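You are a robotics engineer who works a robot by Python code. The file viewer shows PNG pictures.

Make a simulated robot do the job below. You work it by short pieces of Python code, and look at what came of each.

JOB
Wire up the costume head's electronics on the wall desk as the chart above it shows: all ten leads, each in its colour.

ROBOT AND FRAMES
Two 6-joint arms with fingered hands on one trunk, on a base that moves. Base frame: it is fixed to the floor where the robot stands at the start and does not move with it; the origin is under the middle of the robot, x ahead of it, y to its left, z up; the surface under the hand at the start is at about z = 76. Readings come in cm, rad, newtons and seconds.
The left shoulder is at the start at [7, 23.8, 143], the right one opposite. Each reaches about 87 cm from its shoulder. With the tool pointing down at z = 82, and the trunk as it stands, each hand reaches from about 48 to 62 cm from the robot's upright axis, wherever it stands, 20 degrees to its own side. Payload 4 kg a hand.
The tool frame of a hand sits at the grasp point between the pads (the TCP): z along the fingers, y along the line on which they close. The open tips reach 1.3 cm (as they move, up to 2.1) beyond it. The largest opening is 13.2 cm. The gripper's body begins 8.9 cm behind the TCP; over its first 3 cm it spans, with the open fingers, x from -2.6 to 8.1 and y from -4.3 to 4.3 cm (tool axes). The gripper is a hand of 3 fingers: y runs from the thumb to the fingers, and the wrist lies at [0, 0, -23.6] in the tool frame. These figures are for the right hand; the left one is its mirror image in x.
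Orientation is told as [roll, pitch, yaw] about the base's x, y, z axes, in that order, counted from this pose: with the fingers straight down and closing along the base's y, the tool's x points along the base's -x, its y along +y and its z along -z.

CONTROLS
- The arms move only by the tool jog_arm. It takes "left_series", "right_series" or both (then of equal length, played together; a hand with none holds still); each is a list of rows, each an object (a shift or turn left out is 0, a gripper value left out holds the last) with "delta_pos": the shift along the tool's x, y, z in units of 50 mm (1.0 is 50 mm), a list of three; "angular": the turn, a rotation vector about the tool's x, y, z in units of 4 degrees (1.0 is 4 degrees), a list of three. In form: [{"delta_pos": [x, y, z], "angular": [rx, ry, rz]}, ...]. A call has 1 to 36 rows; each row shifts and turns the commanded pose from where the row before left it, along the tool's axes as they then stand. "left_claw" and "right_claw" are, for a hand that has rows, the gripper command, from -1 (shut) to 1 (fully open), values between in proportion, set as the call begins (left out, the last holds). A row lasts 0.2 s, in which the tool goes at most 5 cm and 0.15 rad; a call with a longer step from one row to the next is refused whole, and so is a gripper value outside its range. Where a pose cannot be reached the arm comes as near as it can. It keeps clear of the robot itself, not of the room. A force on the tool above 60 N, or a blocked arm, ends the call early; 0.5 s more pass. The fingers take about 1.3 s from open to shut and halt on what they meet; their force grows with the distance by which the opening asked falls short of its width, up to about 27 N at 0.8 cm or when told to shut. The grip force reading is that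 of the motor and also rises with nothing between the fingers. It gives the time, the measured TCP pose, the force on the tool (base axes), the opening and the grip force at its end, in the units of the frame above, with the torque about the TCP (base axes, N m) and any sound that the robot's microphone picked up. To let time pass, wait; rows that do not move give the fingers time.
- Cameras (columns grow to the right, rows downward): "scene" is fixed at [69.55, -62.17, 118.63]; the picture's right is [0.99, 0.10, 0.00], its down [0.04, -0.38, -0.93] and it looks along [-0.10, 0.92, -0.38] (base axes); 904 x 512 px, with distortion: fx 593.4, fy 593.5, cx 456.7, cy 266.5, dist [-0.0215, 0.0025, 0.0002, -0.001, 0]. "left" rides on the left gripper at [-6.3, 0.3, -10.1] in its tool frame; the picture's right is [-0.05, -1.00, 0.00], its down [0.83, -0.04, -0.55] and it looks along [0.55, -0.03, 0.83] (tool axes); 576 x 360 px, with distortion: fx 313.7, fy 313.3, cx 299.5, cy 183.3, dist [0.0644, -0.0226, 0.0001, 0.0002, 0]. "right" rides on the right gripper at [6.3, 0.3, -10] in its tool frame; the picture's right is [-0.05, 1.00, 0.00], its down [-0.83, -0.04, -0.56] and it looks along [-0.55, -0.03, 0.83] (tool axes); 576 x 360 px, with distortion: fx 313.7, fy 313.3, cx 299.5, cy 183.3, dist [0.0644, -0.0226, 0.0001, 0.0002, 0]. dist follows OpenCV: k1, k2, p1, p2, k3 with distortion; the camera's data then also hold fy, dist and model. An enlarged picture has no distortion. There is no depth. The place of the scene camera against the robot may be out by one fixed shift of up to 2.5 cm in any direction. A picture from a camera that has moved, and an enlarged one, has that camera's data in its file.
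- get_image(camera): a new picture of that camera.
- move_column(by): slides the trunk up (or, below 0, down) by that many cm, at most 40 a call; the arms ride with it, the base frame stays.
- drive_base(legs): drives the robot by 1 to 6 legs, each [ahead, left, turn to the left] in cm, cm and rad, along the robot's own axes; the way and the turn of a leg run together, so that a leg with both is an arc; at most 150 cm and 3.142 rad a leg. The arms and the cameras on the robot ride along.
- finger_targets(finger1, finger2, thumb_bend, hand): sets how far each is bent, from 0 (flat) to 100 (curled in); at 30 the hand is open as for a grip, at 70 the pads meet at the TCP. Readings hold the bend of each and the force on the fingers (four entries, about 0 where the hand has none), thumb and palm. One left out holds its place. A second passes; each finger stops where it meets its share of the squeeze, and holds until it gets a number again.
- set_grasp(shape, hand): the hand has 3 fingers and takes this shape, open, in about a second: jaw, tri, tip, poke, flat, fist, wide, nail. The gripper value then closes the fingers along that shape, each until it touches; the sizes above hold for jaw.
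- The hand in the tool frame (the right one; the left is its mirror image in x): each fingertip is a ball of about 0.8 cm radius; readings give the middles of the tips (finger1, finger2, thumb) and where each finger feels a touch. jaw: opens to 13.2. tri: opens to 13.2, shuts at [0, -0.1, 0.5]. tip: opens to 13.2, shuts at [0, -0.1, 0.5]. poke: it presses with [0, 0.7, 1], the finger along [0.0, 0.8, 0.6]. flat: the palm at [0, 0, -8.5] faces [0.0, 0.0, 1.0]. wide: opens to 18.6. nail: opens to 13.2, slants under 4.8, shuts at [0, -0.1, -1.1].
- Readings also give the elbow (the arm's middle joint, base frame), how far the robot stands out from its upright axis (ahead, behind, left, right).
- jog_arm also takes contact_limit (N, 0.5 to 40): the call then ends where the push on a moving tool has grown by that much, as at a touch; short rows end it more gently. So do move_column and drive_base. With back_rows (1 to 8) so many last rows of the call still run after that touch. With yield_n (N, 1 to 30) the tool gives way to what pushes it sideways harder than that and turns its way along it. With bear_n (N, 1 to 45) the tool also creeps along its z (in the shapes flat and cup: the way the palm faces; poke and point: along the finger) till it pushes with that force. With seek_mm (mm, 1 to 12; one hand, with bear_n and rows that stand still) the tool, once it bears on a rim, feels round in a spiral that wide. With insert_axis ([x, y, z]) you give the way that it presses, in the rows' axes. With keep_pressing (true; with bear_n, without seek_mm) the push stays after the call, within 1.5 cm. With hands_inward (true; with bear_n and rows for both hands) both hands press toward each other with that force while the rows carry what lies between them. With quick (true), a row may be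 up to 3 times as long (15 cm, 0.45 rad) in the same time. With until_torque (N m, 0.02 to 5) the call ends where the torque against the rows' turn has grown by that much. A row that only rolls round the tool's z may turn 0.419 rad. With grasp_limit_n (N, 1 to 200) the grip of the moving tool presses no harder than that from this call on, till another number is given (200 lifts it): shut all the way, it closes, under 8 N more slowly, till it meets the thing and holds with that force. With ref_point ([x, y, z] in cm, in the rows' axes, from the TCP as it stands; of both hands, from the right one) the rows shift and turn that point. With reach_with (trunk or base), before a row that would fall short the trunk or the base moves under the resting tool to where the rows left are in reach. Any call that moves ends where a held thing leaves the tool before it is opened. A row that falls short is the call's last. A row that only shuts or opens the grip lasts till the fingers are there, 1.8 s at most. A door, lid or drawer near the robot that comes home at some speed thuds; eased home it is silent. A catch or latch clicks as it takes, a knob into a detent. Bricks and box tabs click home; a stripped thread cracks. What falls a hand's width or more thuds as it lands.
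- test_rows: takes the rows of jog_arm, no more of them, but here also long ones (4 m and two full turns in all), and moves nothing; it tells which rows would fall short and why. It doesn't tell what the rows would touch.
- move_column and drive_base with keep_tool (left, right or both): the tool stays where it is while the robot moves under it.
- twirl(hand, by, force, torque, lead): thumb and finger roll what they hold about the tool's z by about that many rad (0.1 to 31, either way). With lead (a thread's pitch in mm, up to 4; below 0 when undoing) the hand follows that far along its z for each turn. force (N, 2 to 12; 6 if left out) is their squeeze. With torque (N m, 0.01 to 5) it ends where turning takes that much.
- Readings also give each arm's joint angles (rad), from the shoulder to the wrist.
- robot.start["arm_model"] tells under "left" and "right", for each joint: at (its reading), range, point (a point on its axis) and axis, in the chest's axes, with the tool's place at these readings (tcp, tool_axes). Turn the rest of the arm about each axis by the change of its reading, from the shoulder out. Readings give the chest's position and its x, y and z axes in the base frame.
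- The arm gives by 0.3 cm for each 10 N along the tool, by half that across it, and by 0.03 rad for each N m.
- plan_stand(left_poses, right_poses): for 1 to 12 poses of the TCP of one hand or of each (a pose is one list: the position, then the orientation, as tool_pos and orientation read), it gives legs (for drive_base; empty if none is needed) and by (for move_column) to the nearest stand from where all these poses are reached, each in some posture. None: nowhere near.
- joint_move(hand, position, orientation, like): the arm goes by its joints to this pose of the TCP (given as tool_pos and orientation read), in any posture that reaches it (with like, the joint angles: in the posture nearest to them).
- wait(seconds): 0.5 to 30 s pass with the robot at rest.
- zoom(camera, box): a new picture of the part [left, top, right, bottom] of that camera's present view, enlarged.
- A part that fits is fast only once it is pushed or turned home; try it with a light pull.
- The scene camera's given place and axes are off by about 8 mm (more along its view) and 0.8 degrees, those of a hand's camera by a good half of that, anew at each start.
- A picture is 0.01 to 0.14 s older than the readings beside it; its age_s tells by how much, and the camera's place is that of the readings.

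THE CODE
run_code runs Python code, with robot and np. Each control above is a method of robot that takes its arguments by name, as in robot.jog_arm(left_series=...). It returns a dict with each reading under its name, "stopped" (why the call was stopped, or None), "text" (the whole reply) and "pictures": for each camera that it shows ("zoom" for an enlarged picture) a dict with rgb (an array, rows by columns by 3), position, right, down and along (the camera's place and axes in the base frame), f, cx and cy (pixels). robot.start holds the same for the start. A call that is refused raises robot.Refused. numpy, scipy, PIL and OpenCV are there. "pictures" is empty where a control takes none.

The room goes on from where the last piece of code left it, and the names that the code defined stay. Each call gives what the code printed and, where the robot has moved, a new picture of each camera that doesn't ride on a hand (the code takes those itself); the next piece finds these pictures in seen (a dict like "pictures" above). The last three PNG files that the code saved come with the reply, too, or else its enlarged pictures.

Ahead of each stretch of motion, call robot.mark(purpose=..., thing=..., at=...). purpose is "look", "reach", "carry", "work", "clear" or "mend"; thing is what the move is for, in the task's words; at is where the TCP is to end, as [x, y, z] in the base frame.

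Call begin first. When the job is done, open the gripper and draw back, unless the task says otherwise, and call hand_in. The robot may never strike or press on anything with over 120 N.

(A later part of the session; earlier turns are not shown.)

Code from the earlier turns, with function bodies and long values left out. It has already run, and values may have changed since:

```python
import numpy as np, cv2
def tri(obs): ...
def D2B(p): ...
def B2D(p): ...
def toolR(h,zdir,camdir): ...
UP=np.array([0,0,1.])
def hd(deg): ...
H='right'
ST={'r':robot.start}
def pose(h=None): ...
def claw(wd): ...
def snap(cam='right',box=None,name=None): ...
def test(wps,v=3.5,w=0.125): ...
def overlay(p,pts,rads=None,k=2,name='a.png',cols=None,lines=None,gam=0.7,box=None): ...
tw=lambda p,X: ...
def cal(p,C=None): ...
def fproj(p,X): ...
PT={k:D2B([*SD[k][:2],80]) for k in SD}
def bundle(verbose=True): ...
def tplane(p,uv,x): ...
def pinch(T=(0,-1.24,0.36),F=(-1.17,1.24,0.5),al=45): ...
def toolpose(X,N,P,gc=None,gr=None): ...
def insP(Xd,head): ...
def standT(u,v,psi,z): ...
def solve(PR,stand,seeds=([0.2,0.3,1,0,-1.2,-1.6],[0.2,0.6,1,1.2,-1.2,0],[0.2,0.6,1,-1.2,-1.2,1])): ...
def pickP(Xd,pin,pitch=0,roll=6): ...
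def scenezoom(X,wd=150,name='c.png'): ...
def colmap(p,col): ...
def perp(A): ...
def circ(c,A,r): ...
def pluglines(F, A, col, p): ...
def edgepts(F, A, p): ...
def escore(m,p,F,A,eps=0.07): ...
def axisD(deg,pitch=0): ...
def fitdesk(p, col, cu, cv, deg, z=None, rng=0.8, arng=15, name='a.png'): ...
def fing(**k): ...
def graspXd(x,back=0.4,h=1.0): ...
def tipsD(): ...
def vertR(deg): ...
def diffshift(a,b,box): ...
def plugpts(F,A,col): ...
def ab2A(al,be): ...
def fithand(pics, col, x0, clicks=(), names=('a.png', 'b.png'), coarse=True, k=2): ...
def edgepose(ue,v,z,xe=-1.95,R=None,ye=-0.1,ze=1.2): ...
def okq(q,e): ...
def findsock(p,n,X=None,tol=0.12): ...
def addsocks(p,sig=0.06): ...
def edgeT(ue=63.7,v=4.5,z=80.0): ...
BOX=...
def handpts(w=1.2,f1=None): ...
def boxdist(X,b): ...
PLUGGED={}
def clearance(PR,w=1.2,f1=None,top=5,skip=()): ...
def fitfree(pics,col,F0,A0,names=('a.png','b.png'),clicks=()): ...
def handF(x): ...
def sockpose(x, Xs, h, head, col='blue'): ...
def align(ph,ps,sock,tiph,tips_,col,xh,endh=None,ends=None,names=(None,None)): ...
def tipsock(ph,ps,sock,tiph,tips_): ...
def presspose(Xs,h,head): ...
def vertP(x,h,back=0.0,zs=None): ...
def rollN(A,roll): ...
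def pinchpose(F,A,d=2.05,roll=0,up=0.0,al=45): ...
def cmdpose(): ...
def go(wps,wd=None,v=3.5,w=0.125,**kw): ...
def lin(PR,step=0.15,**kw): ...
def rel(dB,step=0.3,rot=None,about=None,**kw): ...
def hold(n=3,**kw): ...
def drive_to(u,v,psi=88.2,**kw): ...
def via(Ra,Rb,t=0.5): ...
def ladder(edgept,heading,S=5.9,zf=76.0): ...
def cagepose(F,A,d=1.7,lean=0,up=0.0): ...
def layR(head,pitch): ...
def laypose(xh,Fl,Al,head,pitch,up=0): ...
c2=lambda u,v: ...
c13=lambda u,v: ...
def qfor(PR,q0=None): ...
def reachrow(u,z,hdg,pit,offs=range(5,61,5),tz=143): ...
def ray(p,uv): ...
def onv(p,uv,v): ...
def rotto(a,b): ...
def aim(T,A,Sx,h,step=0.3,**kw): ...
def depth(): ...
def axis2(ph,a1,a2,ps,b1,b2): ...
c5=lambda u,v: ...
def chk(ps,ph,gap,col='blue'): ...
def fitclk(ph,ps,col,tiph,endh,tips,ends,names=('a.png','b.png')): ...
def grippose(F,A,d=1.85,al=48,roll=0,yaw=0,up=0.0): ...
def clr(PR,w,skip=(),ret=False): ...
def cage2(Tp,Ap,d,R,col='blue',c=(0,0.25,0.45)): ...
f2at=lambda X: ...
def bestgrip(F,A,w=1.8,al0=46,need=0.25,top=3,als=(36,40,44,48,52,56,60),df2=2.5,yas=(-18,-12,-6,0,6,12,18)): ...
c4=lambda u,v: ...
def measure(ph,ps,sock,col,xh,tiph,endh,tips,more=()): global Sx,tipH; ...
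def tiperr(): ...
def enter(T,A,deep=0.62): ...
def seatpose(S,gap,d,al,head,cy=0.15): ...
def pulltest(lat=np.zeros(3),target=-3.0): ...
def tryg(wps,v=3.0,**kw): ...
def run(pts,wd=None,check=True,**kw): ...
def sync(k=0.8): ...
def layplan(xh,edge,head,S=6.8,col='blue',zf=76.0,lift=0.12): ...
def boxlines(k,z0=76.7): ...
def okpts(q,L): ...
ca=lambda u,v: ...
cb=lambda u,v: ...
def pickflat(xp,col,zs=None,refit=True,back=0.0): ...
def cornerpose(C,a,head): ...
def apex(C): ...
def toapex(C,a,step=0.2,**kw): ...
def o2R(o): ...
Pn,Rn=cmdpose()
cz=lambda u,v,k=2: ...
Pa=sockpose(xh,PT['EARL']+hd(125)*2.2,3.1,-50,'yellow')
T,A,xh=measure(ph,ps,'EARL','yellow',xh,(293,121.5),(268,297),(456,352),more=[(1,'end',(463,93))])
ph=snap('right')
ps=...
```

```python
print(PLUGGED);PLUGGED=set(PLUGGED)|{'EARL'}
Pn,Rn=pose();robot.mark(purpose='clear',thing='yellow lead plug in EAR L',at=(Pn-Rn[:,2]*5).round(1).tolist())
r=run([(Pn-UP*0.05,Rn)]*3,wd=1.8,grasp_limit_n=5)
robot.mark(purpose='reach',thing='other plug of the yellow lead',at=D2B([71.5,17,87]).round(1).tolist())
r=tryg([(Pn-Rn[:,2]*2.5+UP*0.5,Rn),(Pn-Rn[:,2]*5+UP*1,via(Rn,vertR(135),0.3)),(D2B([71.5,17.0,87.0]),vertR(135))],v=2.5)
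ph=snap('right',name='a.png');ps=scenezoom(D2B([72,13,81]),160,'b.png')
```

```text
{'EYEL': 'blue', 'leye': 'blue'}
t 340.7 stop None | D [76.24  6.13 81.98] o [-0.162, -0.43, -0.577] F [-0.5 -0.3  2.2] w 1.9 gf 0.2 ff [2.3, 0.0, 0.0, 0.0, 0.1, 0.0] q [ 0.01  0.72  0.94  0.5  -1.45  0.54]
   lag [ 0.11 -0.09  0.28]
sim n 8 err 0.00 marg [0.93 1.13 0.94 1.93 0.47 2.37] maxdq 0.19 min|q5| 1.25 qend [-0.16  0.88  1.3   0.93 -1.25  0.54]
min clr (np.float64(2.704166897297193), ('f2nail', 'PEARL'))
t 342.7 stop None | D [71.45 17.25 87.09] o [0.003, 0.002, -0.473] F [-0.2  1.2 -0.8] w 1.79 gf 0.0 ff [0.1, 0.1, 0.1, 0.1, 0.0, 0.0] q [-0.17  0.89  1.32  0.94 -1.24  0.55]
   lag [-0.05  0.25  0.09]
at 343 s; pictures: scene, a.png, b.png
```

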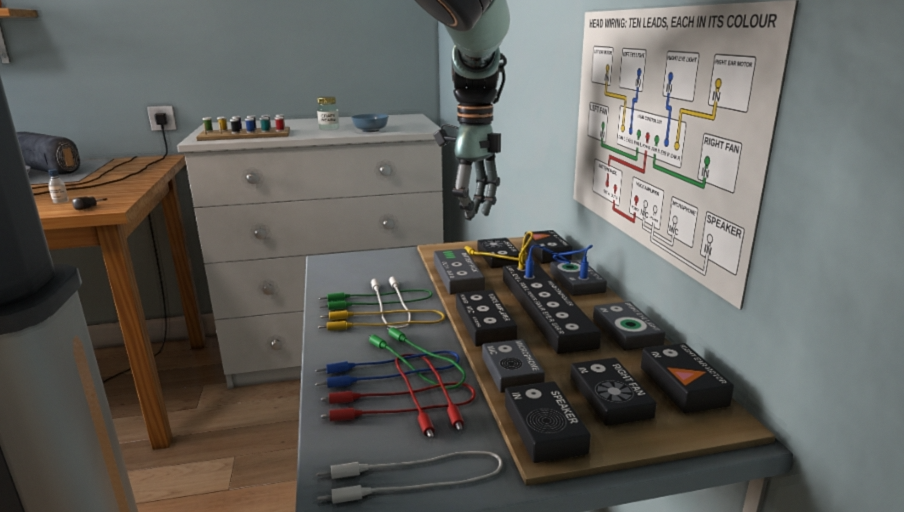

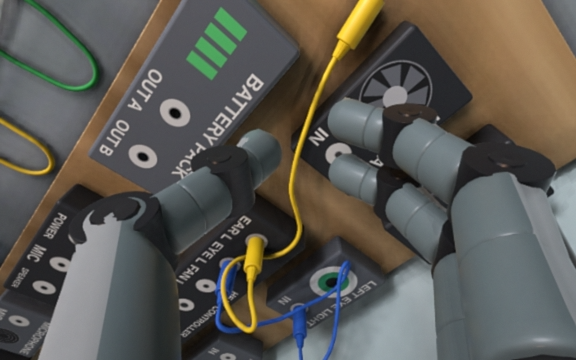

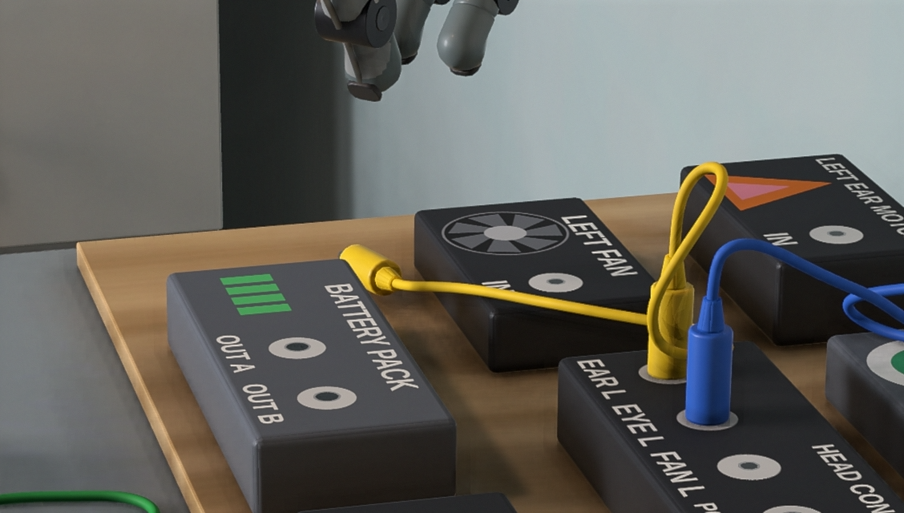

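```python
E,e=tri([(cal(ph),(336,56)),(cal(ps),(399,284))]);print(B2D(E),e)
for uv_h,uv_s in (((343,42),(382,275)),):
    X,e=tri([(cal(ph),uv_h),(cal(ps),uv_s)]);print(B2D(X),e)
pz=snap('right',box=[280,0,440,100],name='a.png');ps2=scenezoom(E,70,'b.png')
```

```text
[71.948811   19.62662046 77.88432733] [0.05773578852333655, 0.05773578852332852]
[71.63581933 20.425983   77.95395139] [0.0006083826610019739, 0.0006083826610225333]
at 346 s; pictures: a.png, b.png
```

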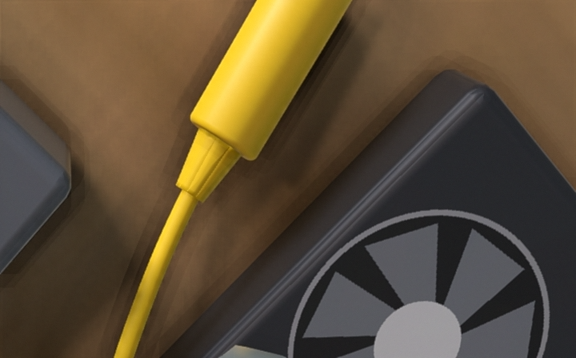

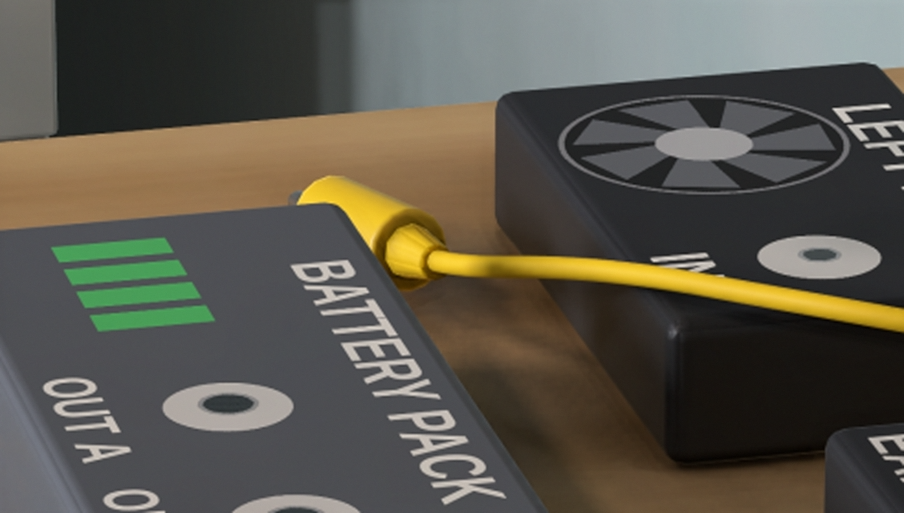

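```python
A0=axisD(108,8);F0=D2B([71.64,20.43,77.93])+A0*2.7
F,A=fitfree([pz,ps2],'yellow',F0,A0,clicks=[(0,'end',(189,194)),(1,'end',(438,262))])
print(ST['r']['right_fingertips'])
```

```text
in hand [ 3.33  3.04  9.46 78.   34.67] score [np.float64(0.24), np.float64(0.18)] click 0.03
   tip s -4.02 dist 8.37 [ 1.1   0.93 -8.24]
   tip s -6.00 dist 8.18 [ 0.29  1.97 -7.93]
   tip s -6.94 dist 8.22 [ 2.31 -0.9  -7.84]
front [71.06 23.02 77.35] heading 99.6 down 9.7
[[1.19, 1.68, 0.53], [-1.21, 1.6, 0.5], [0.05, -1.81, 0.43]]
at 346 s; pictures: a.png, b.png
```

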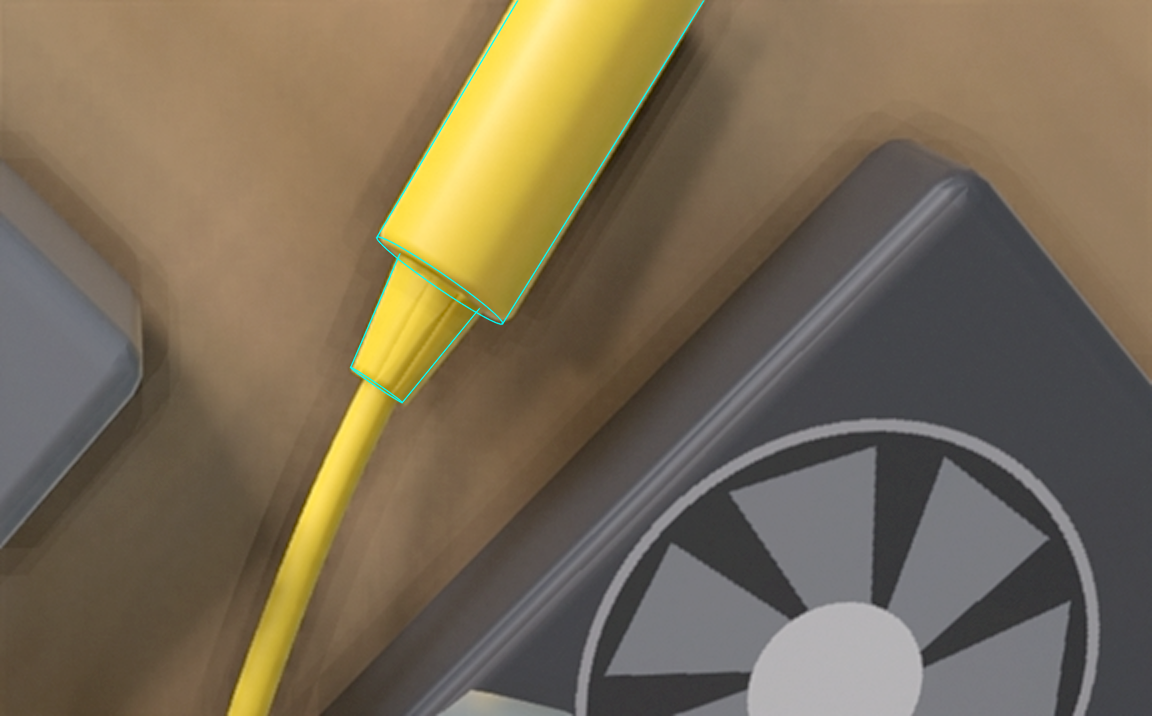

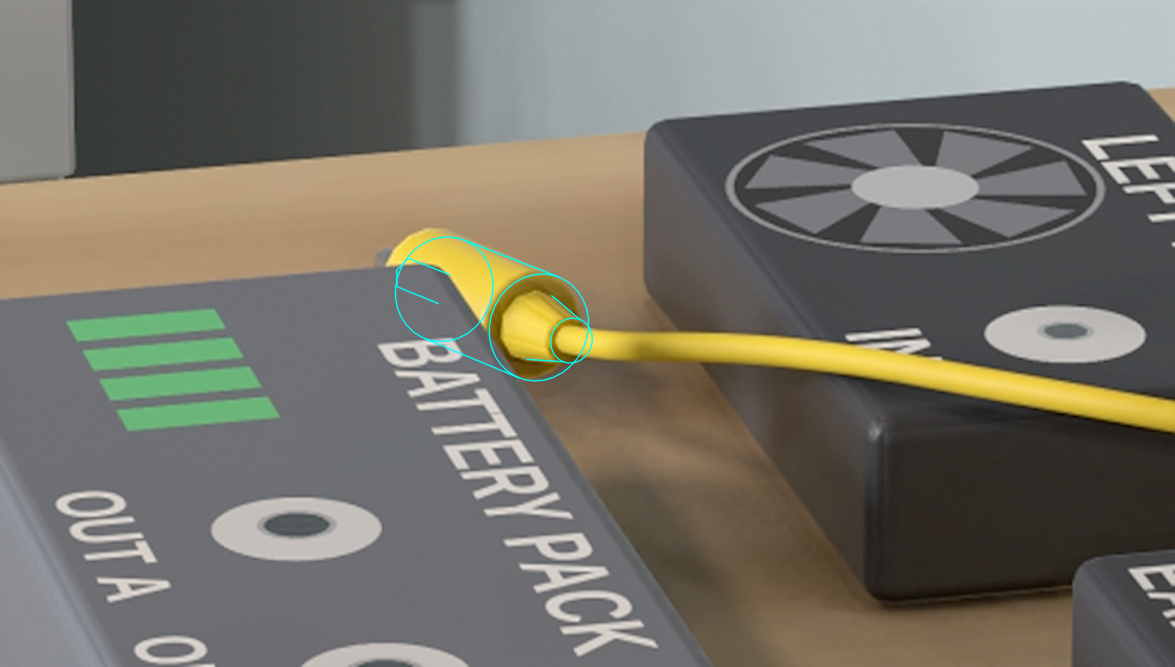

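```python
def f1pose(X,R): return X-R@np.array(ST['r']['right_fingertips'][0]),R
Rd=layR(102,65);print(B2D(Rd[:,0]).round(2),B2D(Rd[:,2]).round(2))
Rd=toolR(H,-UP*np.cos(np.radians(22))-hd(102)*np.sin(np.radians(22)),axisD(102,22));print(B2D(Rd[:,0]).round(2),B2D(Rd[:,2]).round(2))
Xc=D2B([71.17,21.85,78.15+0.8])
for z in (1.0,0,-0.2): print(clr(f1pose(Xc+UP*z,Rd),1.8,ret=True))
robot.mark(purpose='reach',thing='other plug of the yellow lead',at=f1pose(Xc,Rd)[0].round(1).tolist())
r=tryg([f1pose(Xc+UP*3.5-hd(102)*0.8,via(pose()[1],Rd,0.8)),f1pose(Xc+UP*0.8,Rd)],v=2.0)
print(tipsD())
ph=snap('right',name='a.png');ps2=scenezoom(Xc,90,'b.png')
x=fitdesk(ph,'yellow',71.2,21.75,102,z=77.65,rng=0.25,arng=0)
```

```text
[-0.09  0.41 -0.91] [ 0.19 -0.89 -0.42]
[-0.19  0.91 -0.37] [ 0.08 -0.37 -0.93]
(np.float64(0.8901845933274457), ('thnail', 'bat'))
(np.float64(0.24194525469114447), ('f1_0', 'lfan'))
(np.float64(0.09214080627693266), ('f1_0', 'lfan'))
sim n 8 err 0.08 marg [1.03 0.88 0.15 1.99 0.5  2.11] maxdq 0.32 min|q5| 1.25 qend [ 0.68  0.48  0.19  0.16 -1.25  0.88]
min clr (np.float64(0.9005084293280161), ('thnail', 'bat'))
t 348.1 stop None | D [69.82 20.63 80.72] o [0.001, -0.382, -1.049] F [ 0.9  0.3 -0.3] w 1.79 gf 0.1 ff [0.0, 0.0, 0.0, 0.0, 0.0, 0.0] q [ 0.62  0.48  0.29  0.18 -1.3   0.89]
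   lag [0.11 0.02 0.03]
[[71.28 21.87 79.79]
 [71.66 19.68 80.71]
 [68.08 20.15 80.3 ]]
plug centre [ 70.86  21.67 102.05] score 0.26
at 348 s; pictures: scene, b.png, a.png
```

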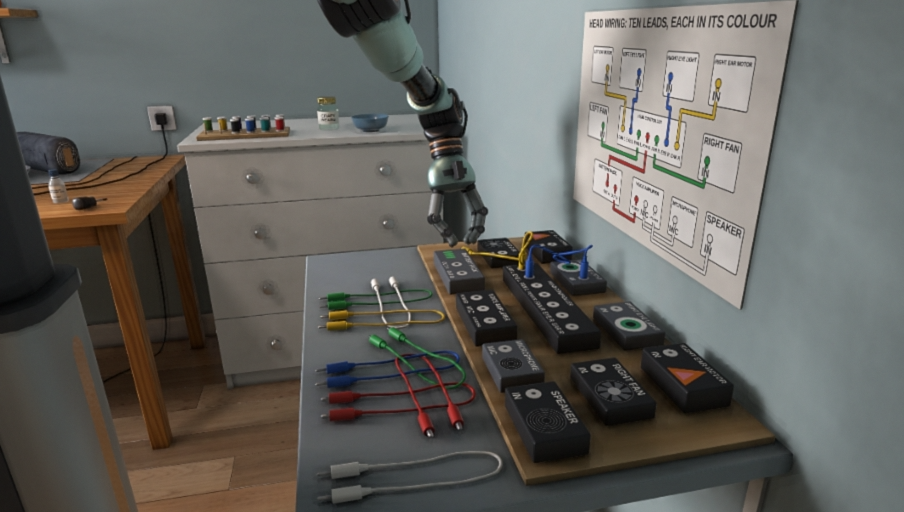

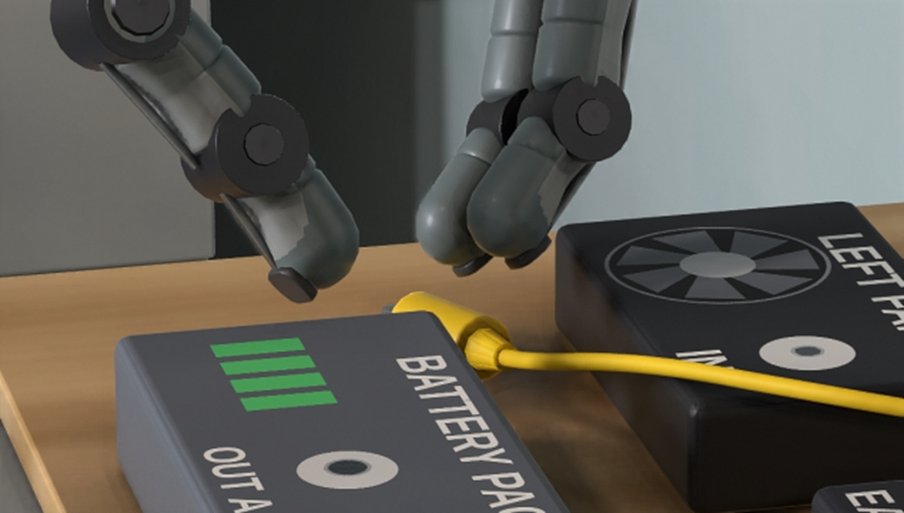

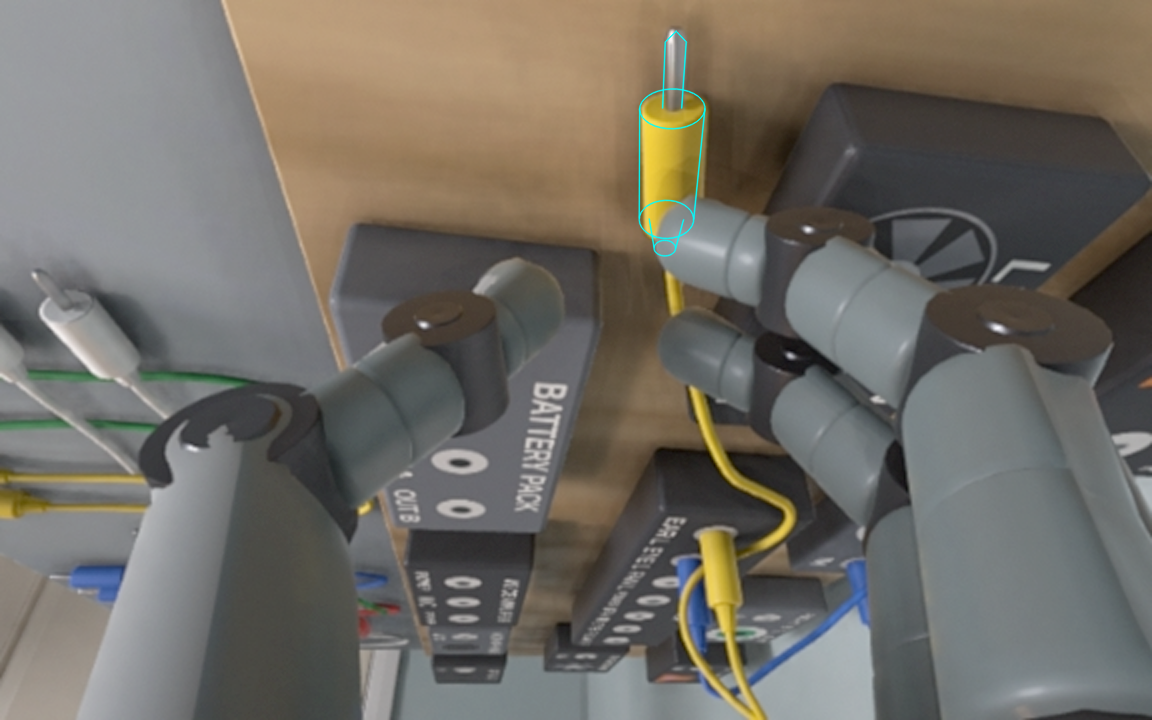

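```python
def leanR(h,l): return toolR(H,-UP*np.cos(np.radians(l))-hd(h)*np.sin(np.radians(l)),axisD(h,l))
Xc=D2B([70.95,21.9,78.95])
for l,dv in ((22,0),(14,0),(10,0),(8,1.5),(5,3.5),(0,3.5)):
    PR=f1pose(Xc+hd(108)*dv,leanR(102,l));q,e,m=qfor(PR);print(l,dv,q.round(2),round(e,2),clr(PR,1.8,ret=True))
for nm,PR in [('pick',vertP([69.9,25.2,105],0.72,zs=76.95)),('pivot',cornerpose(D2B([73,22.5,79.15]),(-1.1,-0.2,0.5),162))]+[('lear%d'%h,sockpose(xh,PT['lear'],0,h,'yellow')) for h in (-40,-20,0,20,40)]:
    q,e,m=qfor(PR,np.array([-0.17,0.89,1.32,0.94,-1.24,0.55]));print(nm,q.round(2),round(e,2),round(m,2),clr(PR,1.5,ret=True))
```

```text
22 0 [ 0.62  0.47  0.28  0.18 -1.29  0.9 ] 0.69 (np.float64(0.3920526602066774), ('f1_0', 'lfan'))
14 0 [ 0.38  0.53  0.63  0.38 -1.32  0.92] 0.0 (np.float64(0.4026163785994674), ('f1_0', 'lfan'))
10 0 [ 0.29  0.56  0.75  0.47 -1.3   0.93] 0.01 (np.float64(0.39909250904337334), ('f2_0', 'lfan'))
8 1.5 [ 0.31  0.55  0.74  0.48 -1.27  0.93] 0.01 (np.float64(0.6531993255999204), ('f2_0', 'lfan'))
5 3.5 [ 0.33  0.54  0.72  0.5  -1.23  0.92] 0.01 (np.float64(1.0318682599464637), ('f1nail', 'board'))
0 3.5 [ 0.24  0.57  0.82  0.6  -1.18  0.92] 0.0 (np.float64(0.9175808685508102), ('f2_0', 'lfan'))
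pick [ 0.44  0.54  0.49  0.56 -1.06  0.73] 0.0 0.45 (np.float64(-0.36000000000000226), ('thnail', 'board'))
pivot [ 0.32  0.61  0.66  0.64 -1.13 -0.24] 0.0 0.62 (np.float64(0.6641890742410925), ('th_0', 'lfan'))
lear-40 [ 0.68  0.63  0.03  0.05 -0.91 -0.18] 0.89 0.0 (np.float64(0.060040344469598494), ('f1nail', 'lear'))
lear-20 [ 0.2   0.69  0.7   0.25 -1.05 -0.35] 0.0 0.67 (np.float64(0.060040344469598494), ('f1nail', 'lear'))
lear0 [ 0.    0.74  0.91  0.36 -0.93 -0.59] 0.0 0.87 (np.float64(0.060040344469598494), ('f1nail', 'lear'))
lear20 [-0.14  0.8   0.99  0.51 -0.75 -0.92] 0.0 0.95 (np.float64(0.060040344469598494), ('f1nail', 'lear'))
lear40 [-0.22  0.85  0.97  0.81 -0.57 -1.42] 0.0 0.93 (np.float64(0.060040344469598494), ('f1nail', 'lear'))
at 348 s; pictures: none, as the robot has not moved
```

```python
robot.mark(purpose='work',thing='other plug of the yellow lead: slide it clear of the left fan',at=f1pose(Xc+hd(108)*3.6,leanR(102,5))[0].round(1).tolist())
Rd=leanR(102,12)
r=run([f1pose(Xc+UP*0.6+D2B([0.1,0,0]),leanR(102,17)),f1pose(Xc+UP*0.35,Rd)]+[f1pose(Xc+UP*z,Rd) for z in (0.2,0.05,-0.1,-0.25)],contact_limit=2.5)
print(tipsD(),ST['r'].get('right_touch'))
ph=snap('right',name='a.png');ps2=scenezoom(Xc,90,'b.png')
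```

```text
t 350.4 stop stopped in row 6 (right hand): the force on the tool changed by as much as was asked; the commanded pose now lies on the row's line, as far along as the tool got | D [69.64 20.55 79.77] o [-0.001, -0.215, -1.047] F [-0.6  1.1  0. ] w 1.78 gf 0.1 ff [0.1, 0.0, 0.1, 0.1, 0.1, 0.0] q [ 0.33  0.55  0.7   0.43 -1.32  0.93]
[[71.06 21.92 79.  ]
 [71.47 19.62 79.54]
 [67.88 20.13 79.34]] None
at 351 s; pictures: scene, a.png, b.png
```

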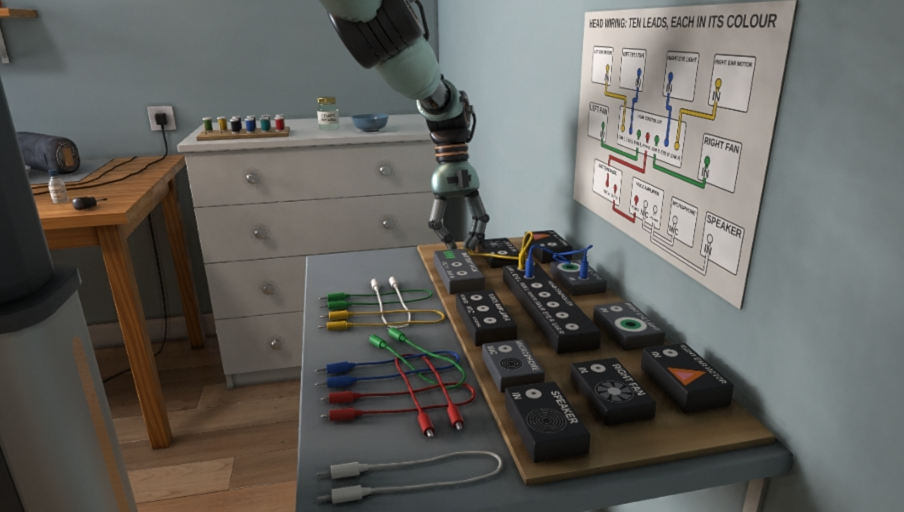

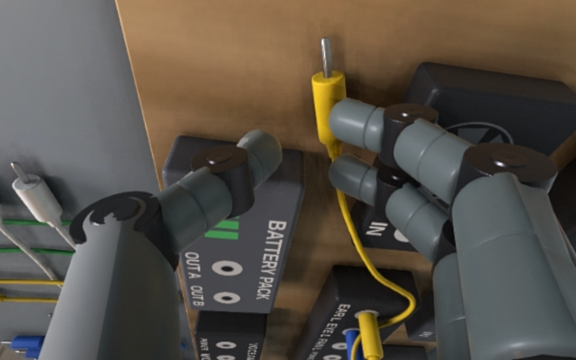

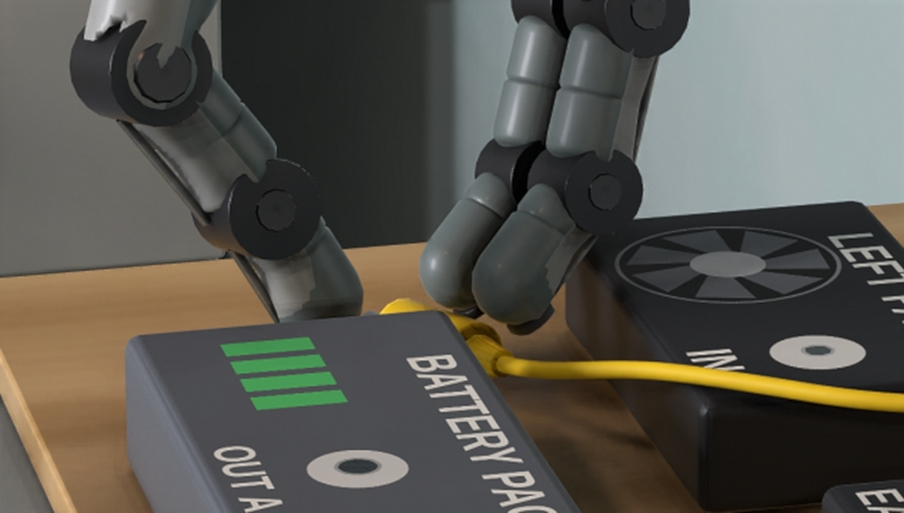

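```python
x=fitdesk(ph,'yellow',70.8,21.7,104,z=77.58,rng=0.25,arng=8)
t1=tipsD()[0];a=np.radians(x[2]);n=np.array([np.sin(a),-np.cos(a)]);off=(t1[:2]-x[:2])@n;print('offset',off)
assert abs(off)<0.6
Pn,Rn=pose();Pa=Pn-D2B([*(n*off),0])
run([(Pa,Rn),(Pa-UP*0.15,Rn),(Pa-UP*0.28,Rn)]+[(Pa-UP*0.28+hd(x[2]+3)*s,Rn) for s in (0.3,0.8,1.3)])
print(tipsD(),ST['r'].get('right_touch'))
ph=snap('right',name='a.png');ps2=scenezoom(Xc,90,'b.png')
```

```text
plug centre [ 70.48  21.38 106.41] score 0.25
offset 0.710795917714434
Traceback (most recent call last):
  File "code190", line 3, in <module>
    assert abs(off)<0.6
           ^^^^^^^^^^^^
AssertionError
at 351 s; pictures: a.png
```

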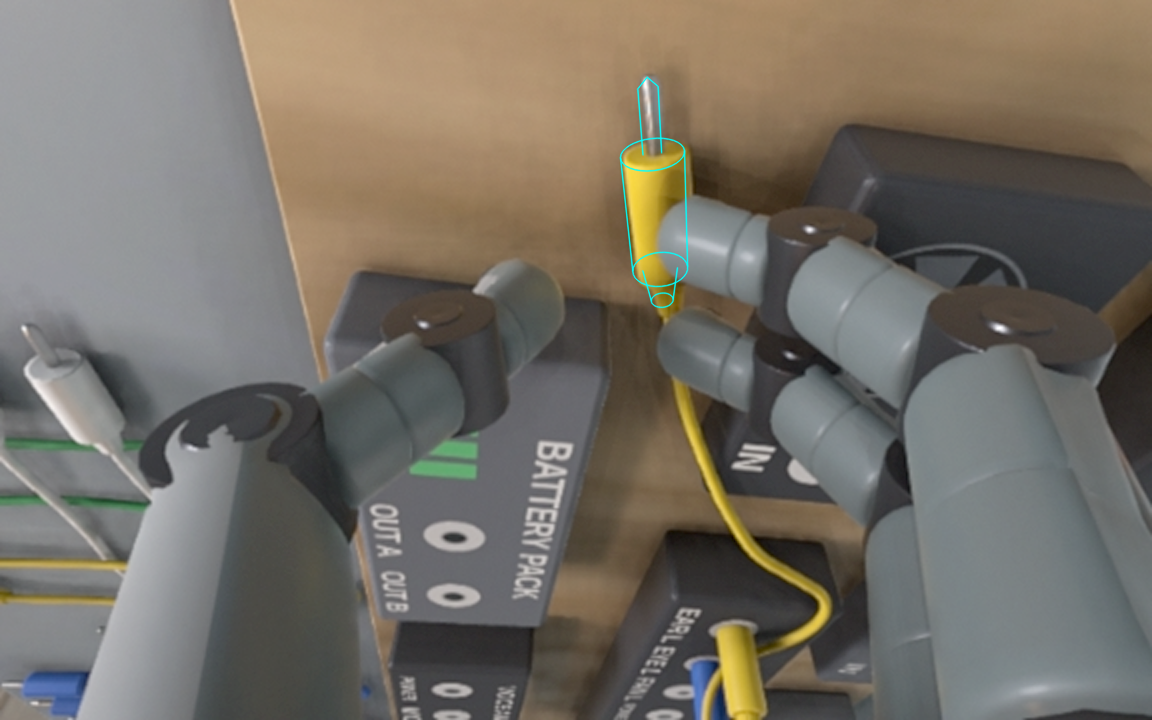

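```python
Pn,Rn=pose();Pa=Pn-D2B([*(n*(off+0.1)),0])+UP*0.12
print(clr((Pa-UP*0.4,Rn),1.8,ret=True))
run([(Pn+UP*0.15-D2B([*(n*0.35),0]),Rn),(Pa,Rn),(Pa-UP*0.15,Rn),(Pa-UP*0.3,Rn),(Pa-UP*0.38,Rn)]+[(Pa-UP*0.38+hd(x[2])*s,Rn) for s in (0.3,0.8,1.3)])
print(tipsD(),ST['r'].get('right_touch'))
ph=snap('right',name='a.png');ps2=scenezoom(Xc,90,'b.png')
```

```text
(np.float64(0.4699631292459976), ('th_0', 'bat'))
t 352.7 stop None | D [68.51 21.42 79.47] o [0.001, -0.21, -1.048] F [-0.8 -1.   0.3] w 1.79 gf 0.1 ff [0.0, 0.0, 0.0, 0.1, 0.1, 0.0] q [ 0.34  0.52  0.71  0.41 -1.32  0.95]
   lag [ 0.02 -0.15 -0.04]
[[69.94 22.8  78.71]
 [70.34 20.49 79.23]
 [66.75 21.   79.04]] None
at 353 s; pictures: scene, a.png, b.png
```

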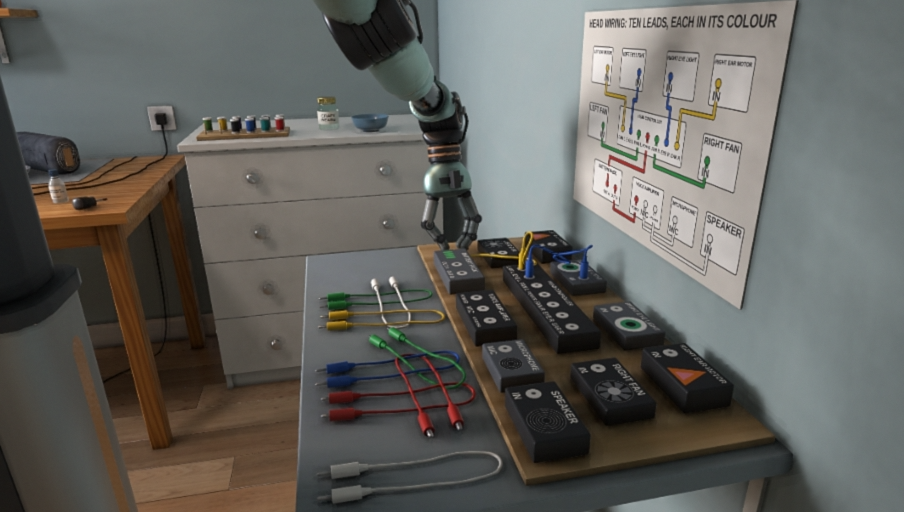

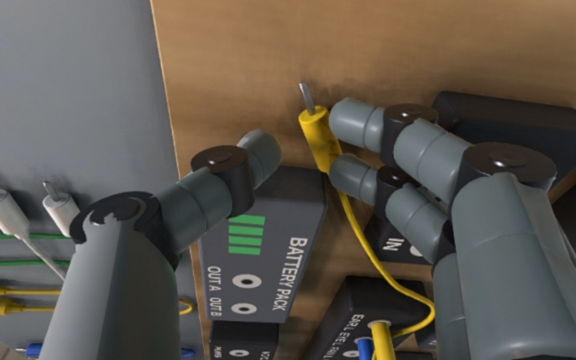

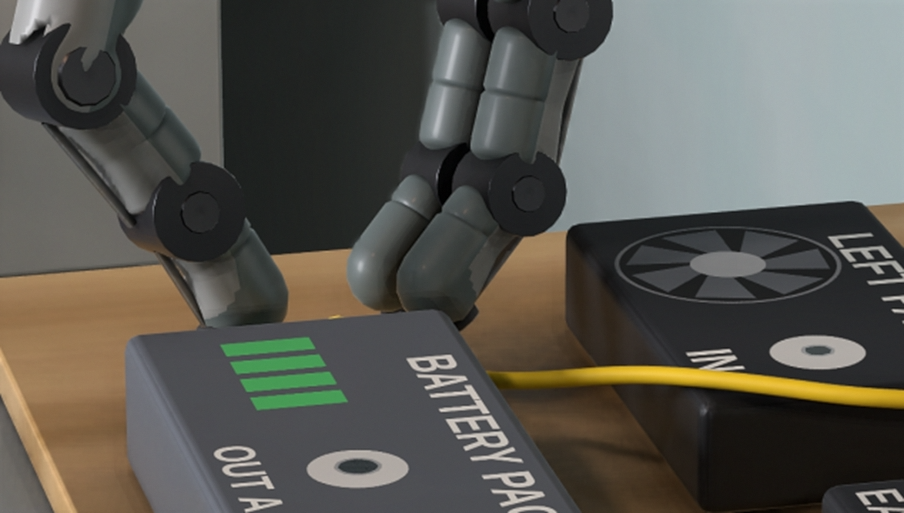

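```python
x=fitdesk(ph,'yellow',69.4,21.4,120,z=77.58,rng=0.75,arng=15)
bd=BOX.pop('board');dk=BOX.pop('desk')
for dh in (-10,-5,0,5,10):
    for w in (1.4,1.5):
        print(dh,w,clr(vertP(x+[0,0,dh],0.85,zs=76.95),w,ret=True))
BOX['board']=bd;BOX['desk']=dk
```

```text
plug centre [ 69.28  20.89 119.49] score 0.29
-10 1.4 (np.float64(-0.5720503433368789), ('f2_0', 'lfan'))
-10 1.5 (np.float64(-0.6117239437115691), ('f2_0', 'lfan'))
-5 1.4 (np.float64(-0.5676173780328246), ('f2_0', 'lfan'))
-5 1.5 (np.float64(-0.6061087974975121), ('f2_0', 'lfan'))
0 1.4 (np.float64(-0.5409903998589574), ('f2_0', 'lfan'))
0 1.5 (np.float64(-0.5786722047342223), ('f2_0', 'lfan'))
5 1.4 (np.float64(-0.4912653488258195), ('f2_0', 'lfan'))
5 1.5 (np.float64(-0.5280886009588267), ('f2_0', 'lfan'))
10 1.4 (np.float64(-0.4174926277203914), ('f2_0', 'lfan'))
10 1.5 (np.float64(-0.4530289453762413), ('f2_0', 'lfan'))
at 353 s; pictures: a.png
```

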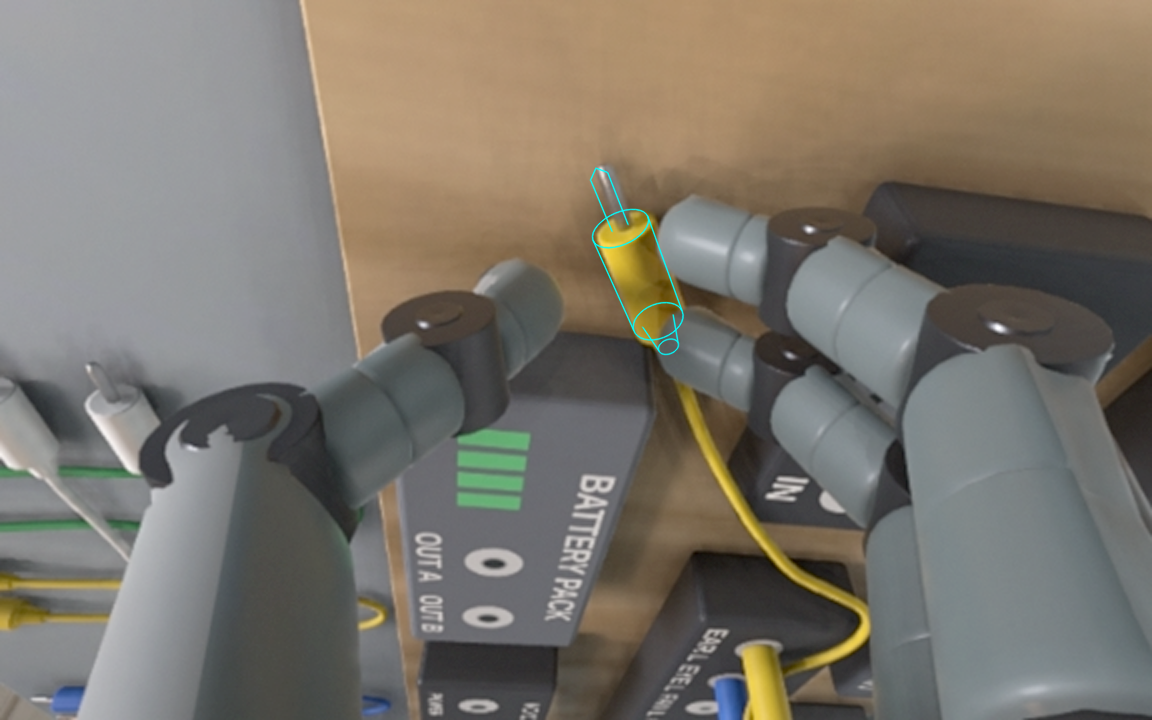

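```python
x=x+[0.04,0.02,0]
bd=BOX.pop('board');dk=BOX.pop('desk')
print(clr(vertP(x,1.3,back=-0.15,zs=76.95),0.6,ret=True));xe=x+[-1.3,3.6,-8];print(clr(vertP(xe,0.8,zs=76.95),1.5,ret=True),qfor(vertP(xe,0.8,zs=76.95))[0].round(2))
BOX['board']=bd;BOX['desk']=dk
robot.mark(purpose='work',thing='other plug of the yellow lead: slide it clear of the left fan',at=vertP(xe,1.3,zs=76.95)[0].round(1).tolist())
Pn,Rn=pose()
r=run([(Pn+UP*0.5,via(Rn,vertR(x[2]),0.15))],wd=None)
r=go([vertP(x,2.5,back=-0.15,zs=76.95)],v=0.8,wd=0.6)
ph=snap('right');x=fitdesk(ph,'yellow',x[0],x[1],x[2],z=77.58,rng=0.25,arng=8)
print(ST['r']['right_fingertips'])
```

```text
(np.float64(0.03195238151150748), ('f2_0', 'lfan'))
(np.float64(1.5991412208069131), ('f2_0', 'lfan')) [ 0.3   0.53  0.71  0.57 -1.13  0.73]
t 353.3 stop None | D [68.51 21.24 79.93] o [-0.002, -0.178, -1.003] F [-0.8 -0.3  1.5] w 1.79 gf 0.1 ff [0.0, 0.0, 0.1, 0.1, 0.0, 0.1] q [ 0.28  0.55  0.8   0.45 -1.33  0.92]
   lag [-0.   -0.18 -0.04]
t 354.5 stop None | D [69.18 21.08 79.82] o [-0.002, 0.002, -0.739] F [-0.3  1.4  0.7] w 0.61 gf 0.0 ff [0.0, 0.0, 0.0, 0.0, 0.1, 0.0] q [ 0.12  0.63  0.95  0.68 -1.19  0.65]
   lag [-0.09  0.03 -0.1 ]
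plug centre [ 69.36  20.96 128.66] score 0.20
[[1.16, 1.09, 0.49], [-1.15, 1.06, 0.48], [-0.06, -1.16, 0.37]]
at 354 s; pictures: scene, a.png
```

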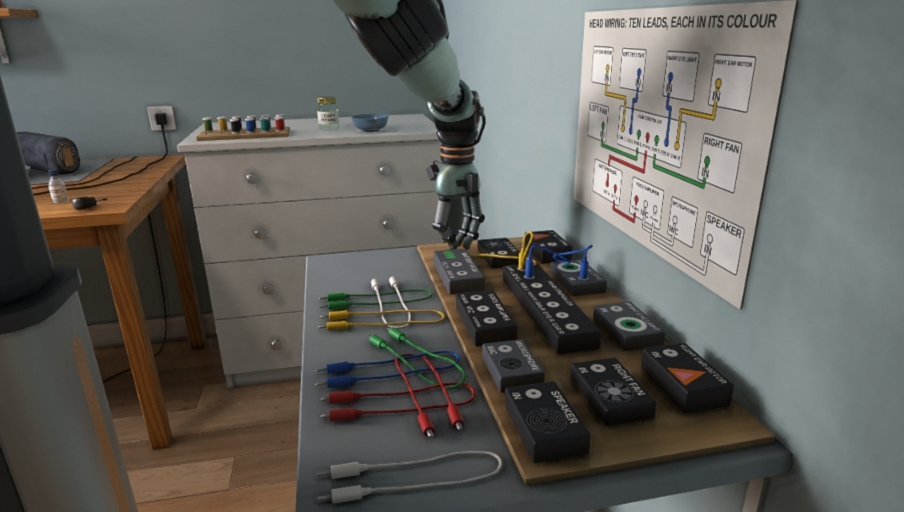

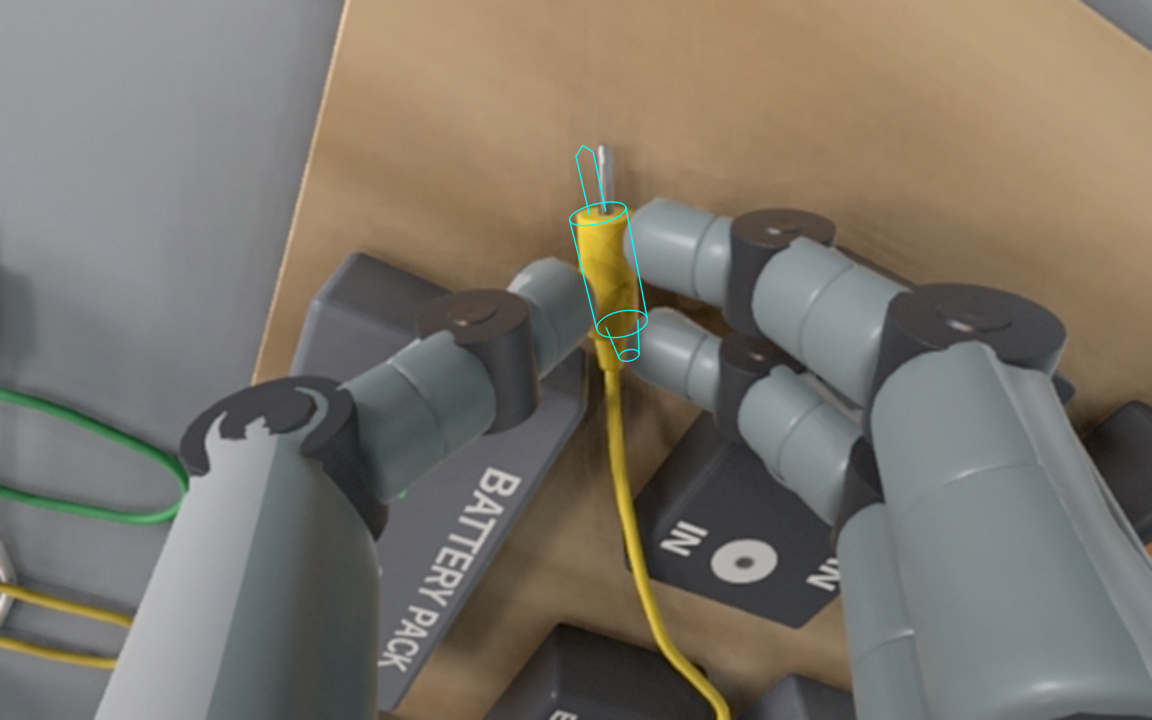

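```python
Pn,Rn=pose();Pa=Pn+hd(30)*0.05
r=run([(Pa-UP*z,Rn) for z in (0.4,0.7,0.9,1.05,1.2)],contact_limit=5)
print(tipsD(),ST['r'].get('right_touch'))
Pn,Rn=pose();Pa=Pn.copy();Pa[2]=min(Pn[2]-0.1,78.7)
r=run([(Pa,Rn)]+[(Pa+hd(114)*s,vertR(119.5-s*1.5)) for s in (0.3,0.9,1.6,2.3,3.0,3.5,3.7)])
print(tipsD(),ST['r'].get('right_touch'))
ph=snap('right',name='a.png');ps2=scenezoom(pose()[0],120,'b.png')
```

```text
t 356.0 stop None | D [69.23 21.04 78.63] o [-0.002, 0.001, -0.741] F [ 0.2 -0.4  2.2] w 0.62 gf 0.0 ff [0.2, 0.3, 0.1, 0.0, 1.1, 0.1] q [ 0.15  0.61  0.88  0.66 -1.15  0.62]
   lag [ 0.   -0.07  0.01]
[[69.6  22.58 78.14]
 [70.72 20.56 78.15]
 [68.25 20.41 78.26]] [None, [-1.12, 0.37, 0.87], [-0.06, -0.67, 0.89]]
t 358.0 stop None | D [67.72 24.41 78.58] o [0.002, 0.003, -0.838] F [0.2 0.  0.2] w 0.6 gf 0.0 ff [0.7, 1.0, 0.0, 0.0, 1.2, 0.0] q [ 0.27  0.55  0.78  0.58 -1.15  0.7 ]
   lag [-0.01 -0.01  0.05]
[[68.24 25.91 78.1 ]
 [69.15 23.79 78.1 ]
 [66.68 23.88 78.21]] [[0.6, 0.53, 0.73], [-1.12, 0.47, 0.79], [-0.14, -0.54, 0.84]]
at 358 s; pictures: scene, a.png, b.png
```

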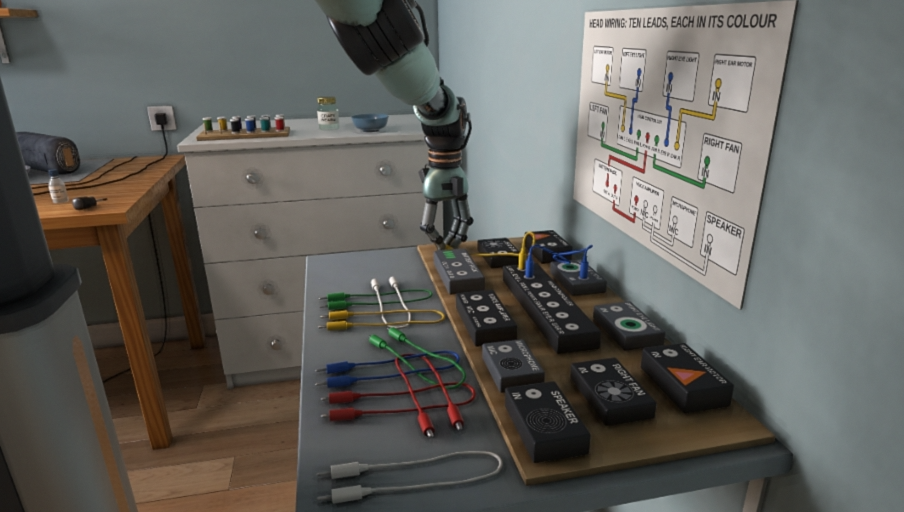

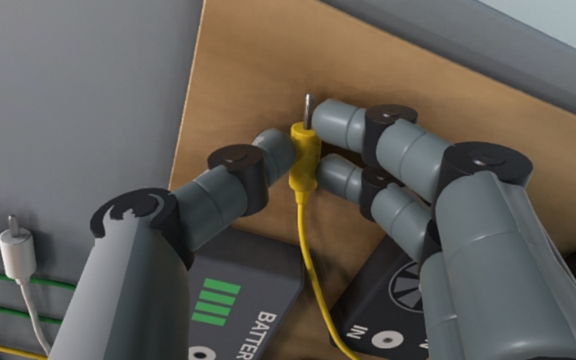

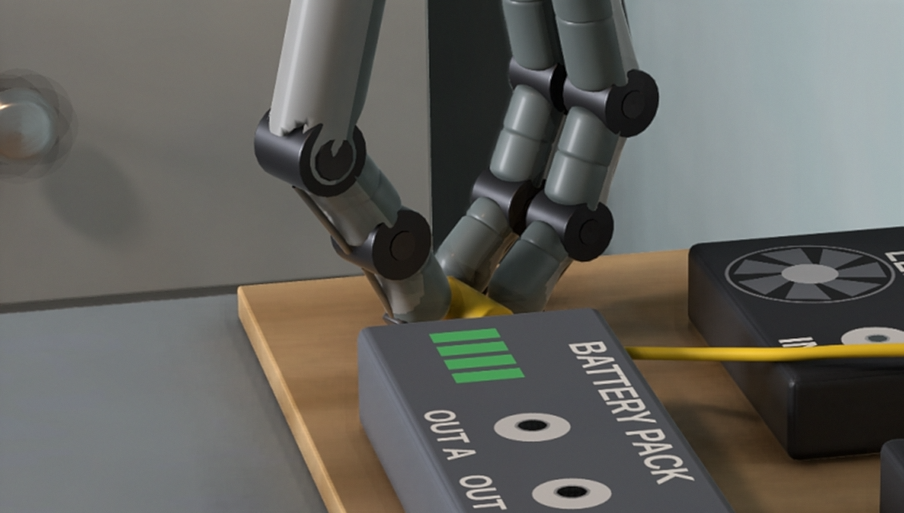

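```python
robot.mark(purpose='reach',thing='other plug of the yellow lead',at=vertP([68.1,23.6,114],0.72,zs=76.95)[0].round(1).tolist())
hold(5)
Pn,Rn=pose()
r=run([(Pn-Rn[:,0]*0.3-UP*0.05,Rn),(Pn-Rn[:,0]*0.7-UP*0.12,Rn),(Pn-Rn[:,0]*0.8-UP*0.12,Rn)],wd=1.45)
ph=snap('right');x=fitdesk(ph,'yellow',68.1,23.5,114,z=77.6,rng=1.0,arng=8)
P,R=pose();print((R.T@(D2B([x[0],x[1],77.55])-P)).round(2))
```

```text
t 359.2 stop None | D [67.72 24.54 78.49] o [0.004, 0.003, -0.838] F [0.3 0.5 1.2] w 0.72 gf 0.1 ff [0.8, 0.6, 0.0, 0.0, 1.0, 0.0] q [ 0.27  0.55  0.77  0.58 -1.15  0.7 ]
t 360.1 stop None | D [68.02 23.84 78.39] o [0.004, 0.003, -0.838] F [0.1 0.1 1.1] w 1.66 gf 0.0 ff [0.0, 0.1, 0.1, 0.0, 0.1, 0.0] q [ 0.25  0.55  0.78  0.59 -1.15  0.7 ]
   lag [-0.03  0.02  0.02]
plug centre [ 68.52  22.46 121.33] score 0.21
[-1.47 -0.1   0.84]
at 360 s; pictures: scene, a.png
```

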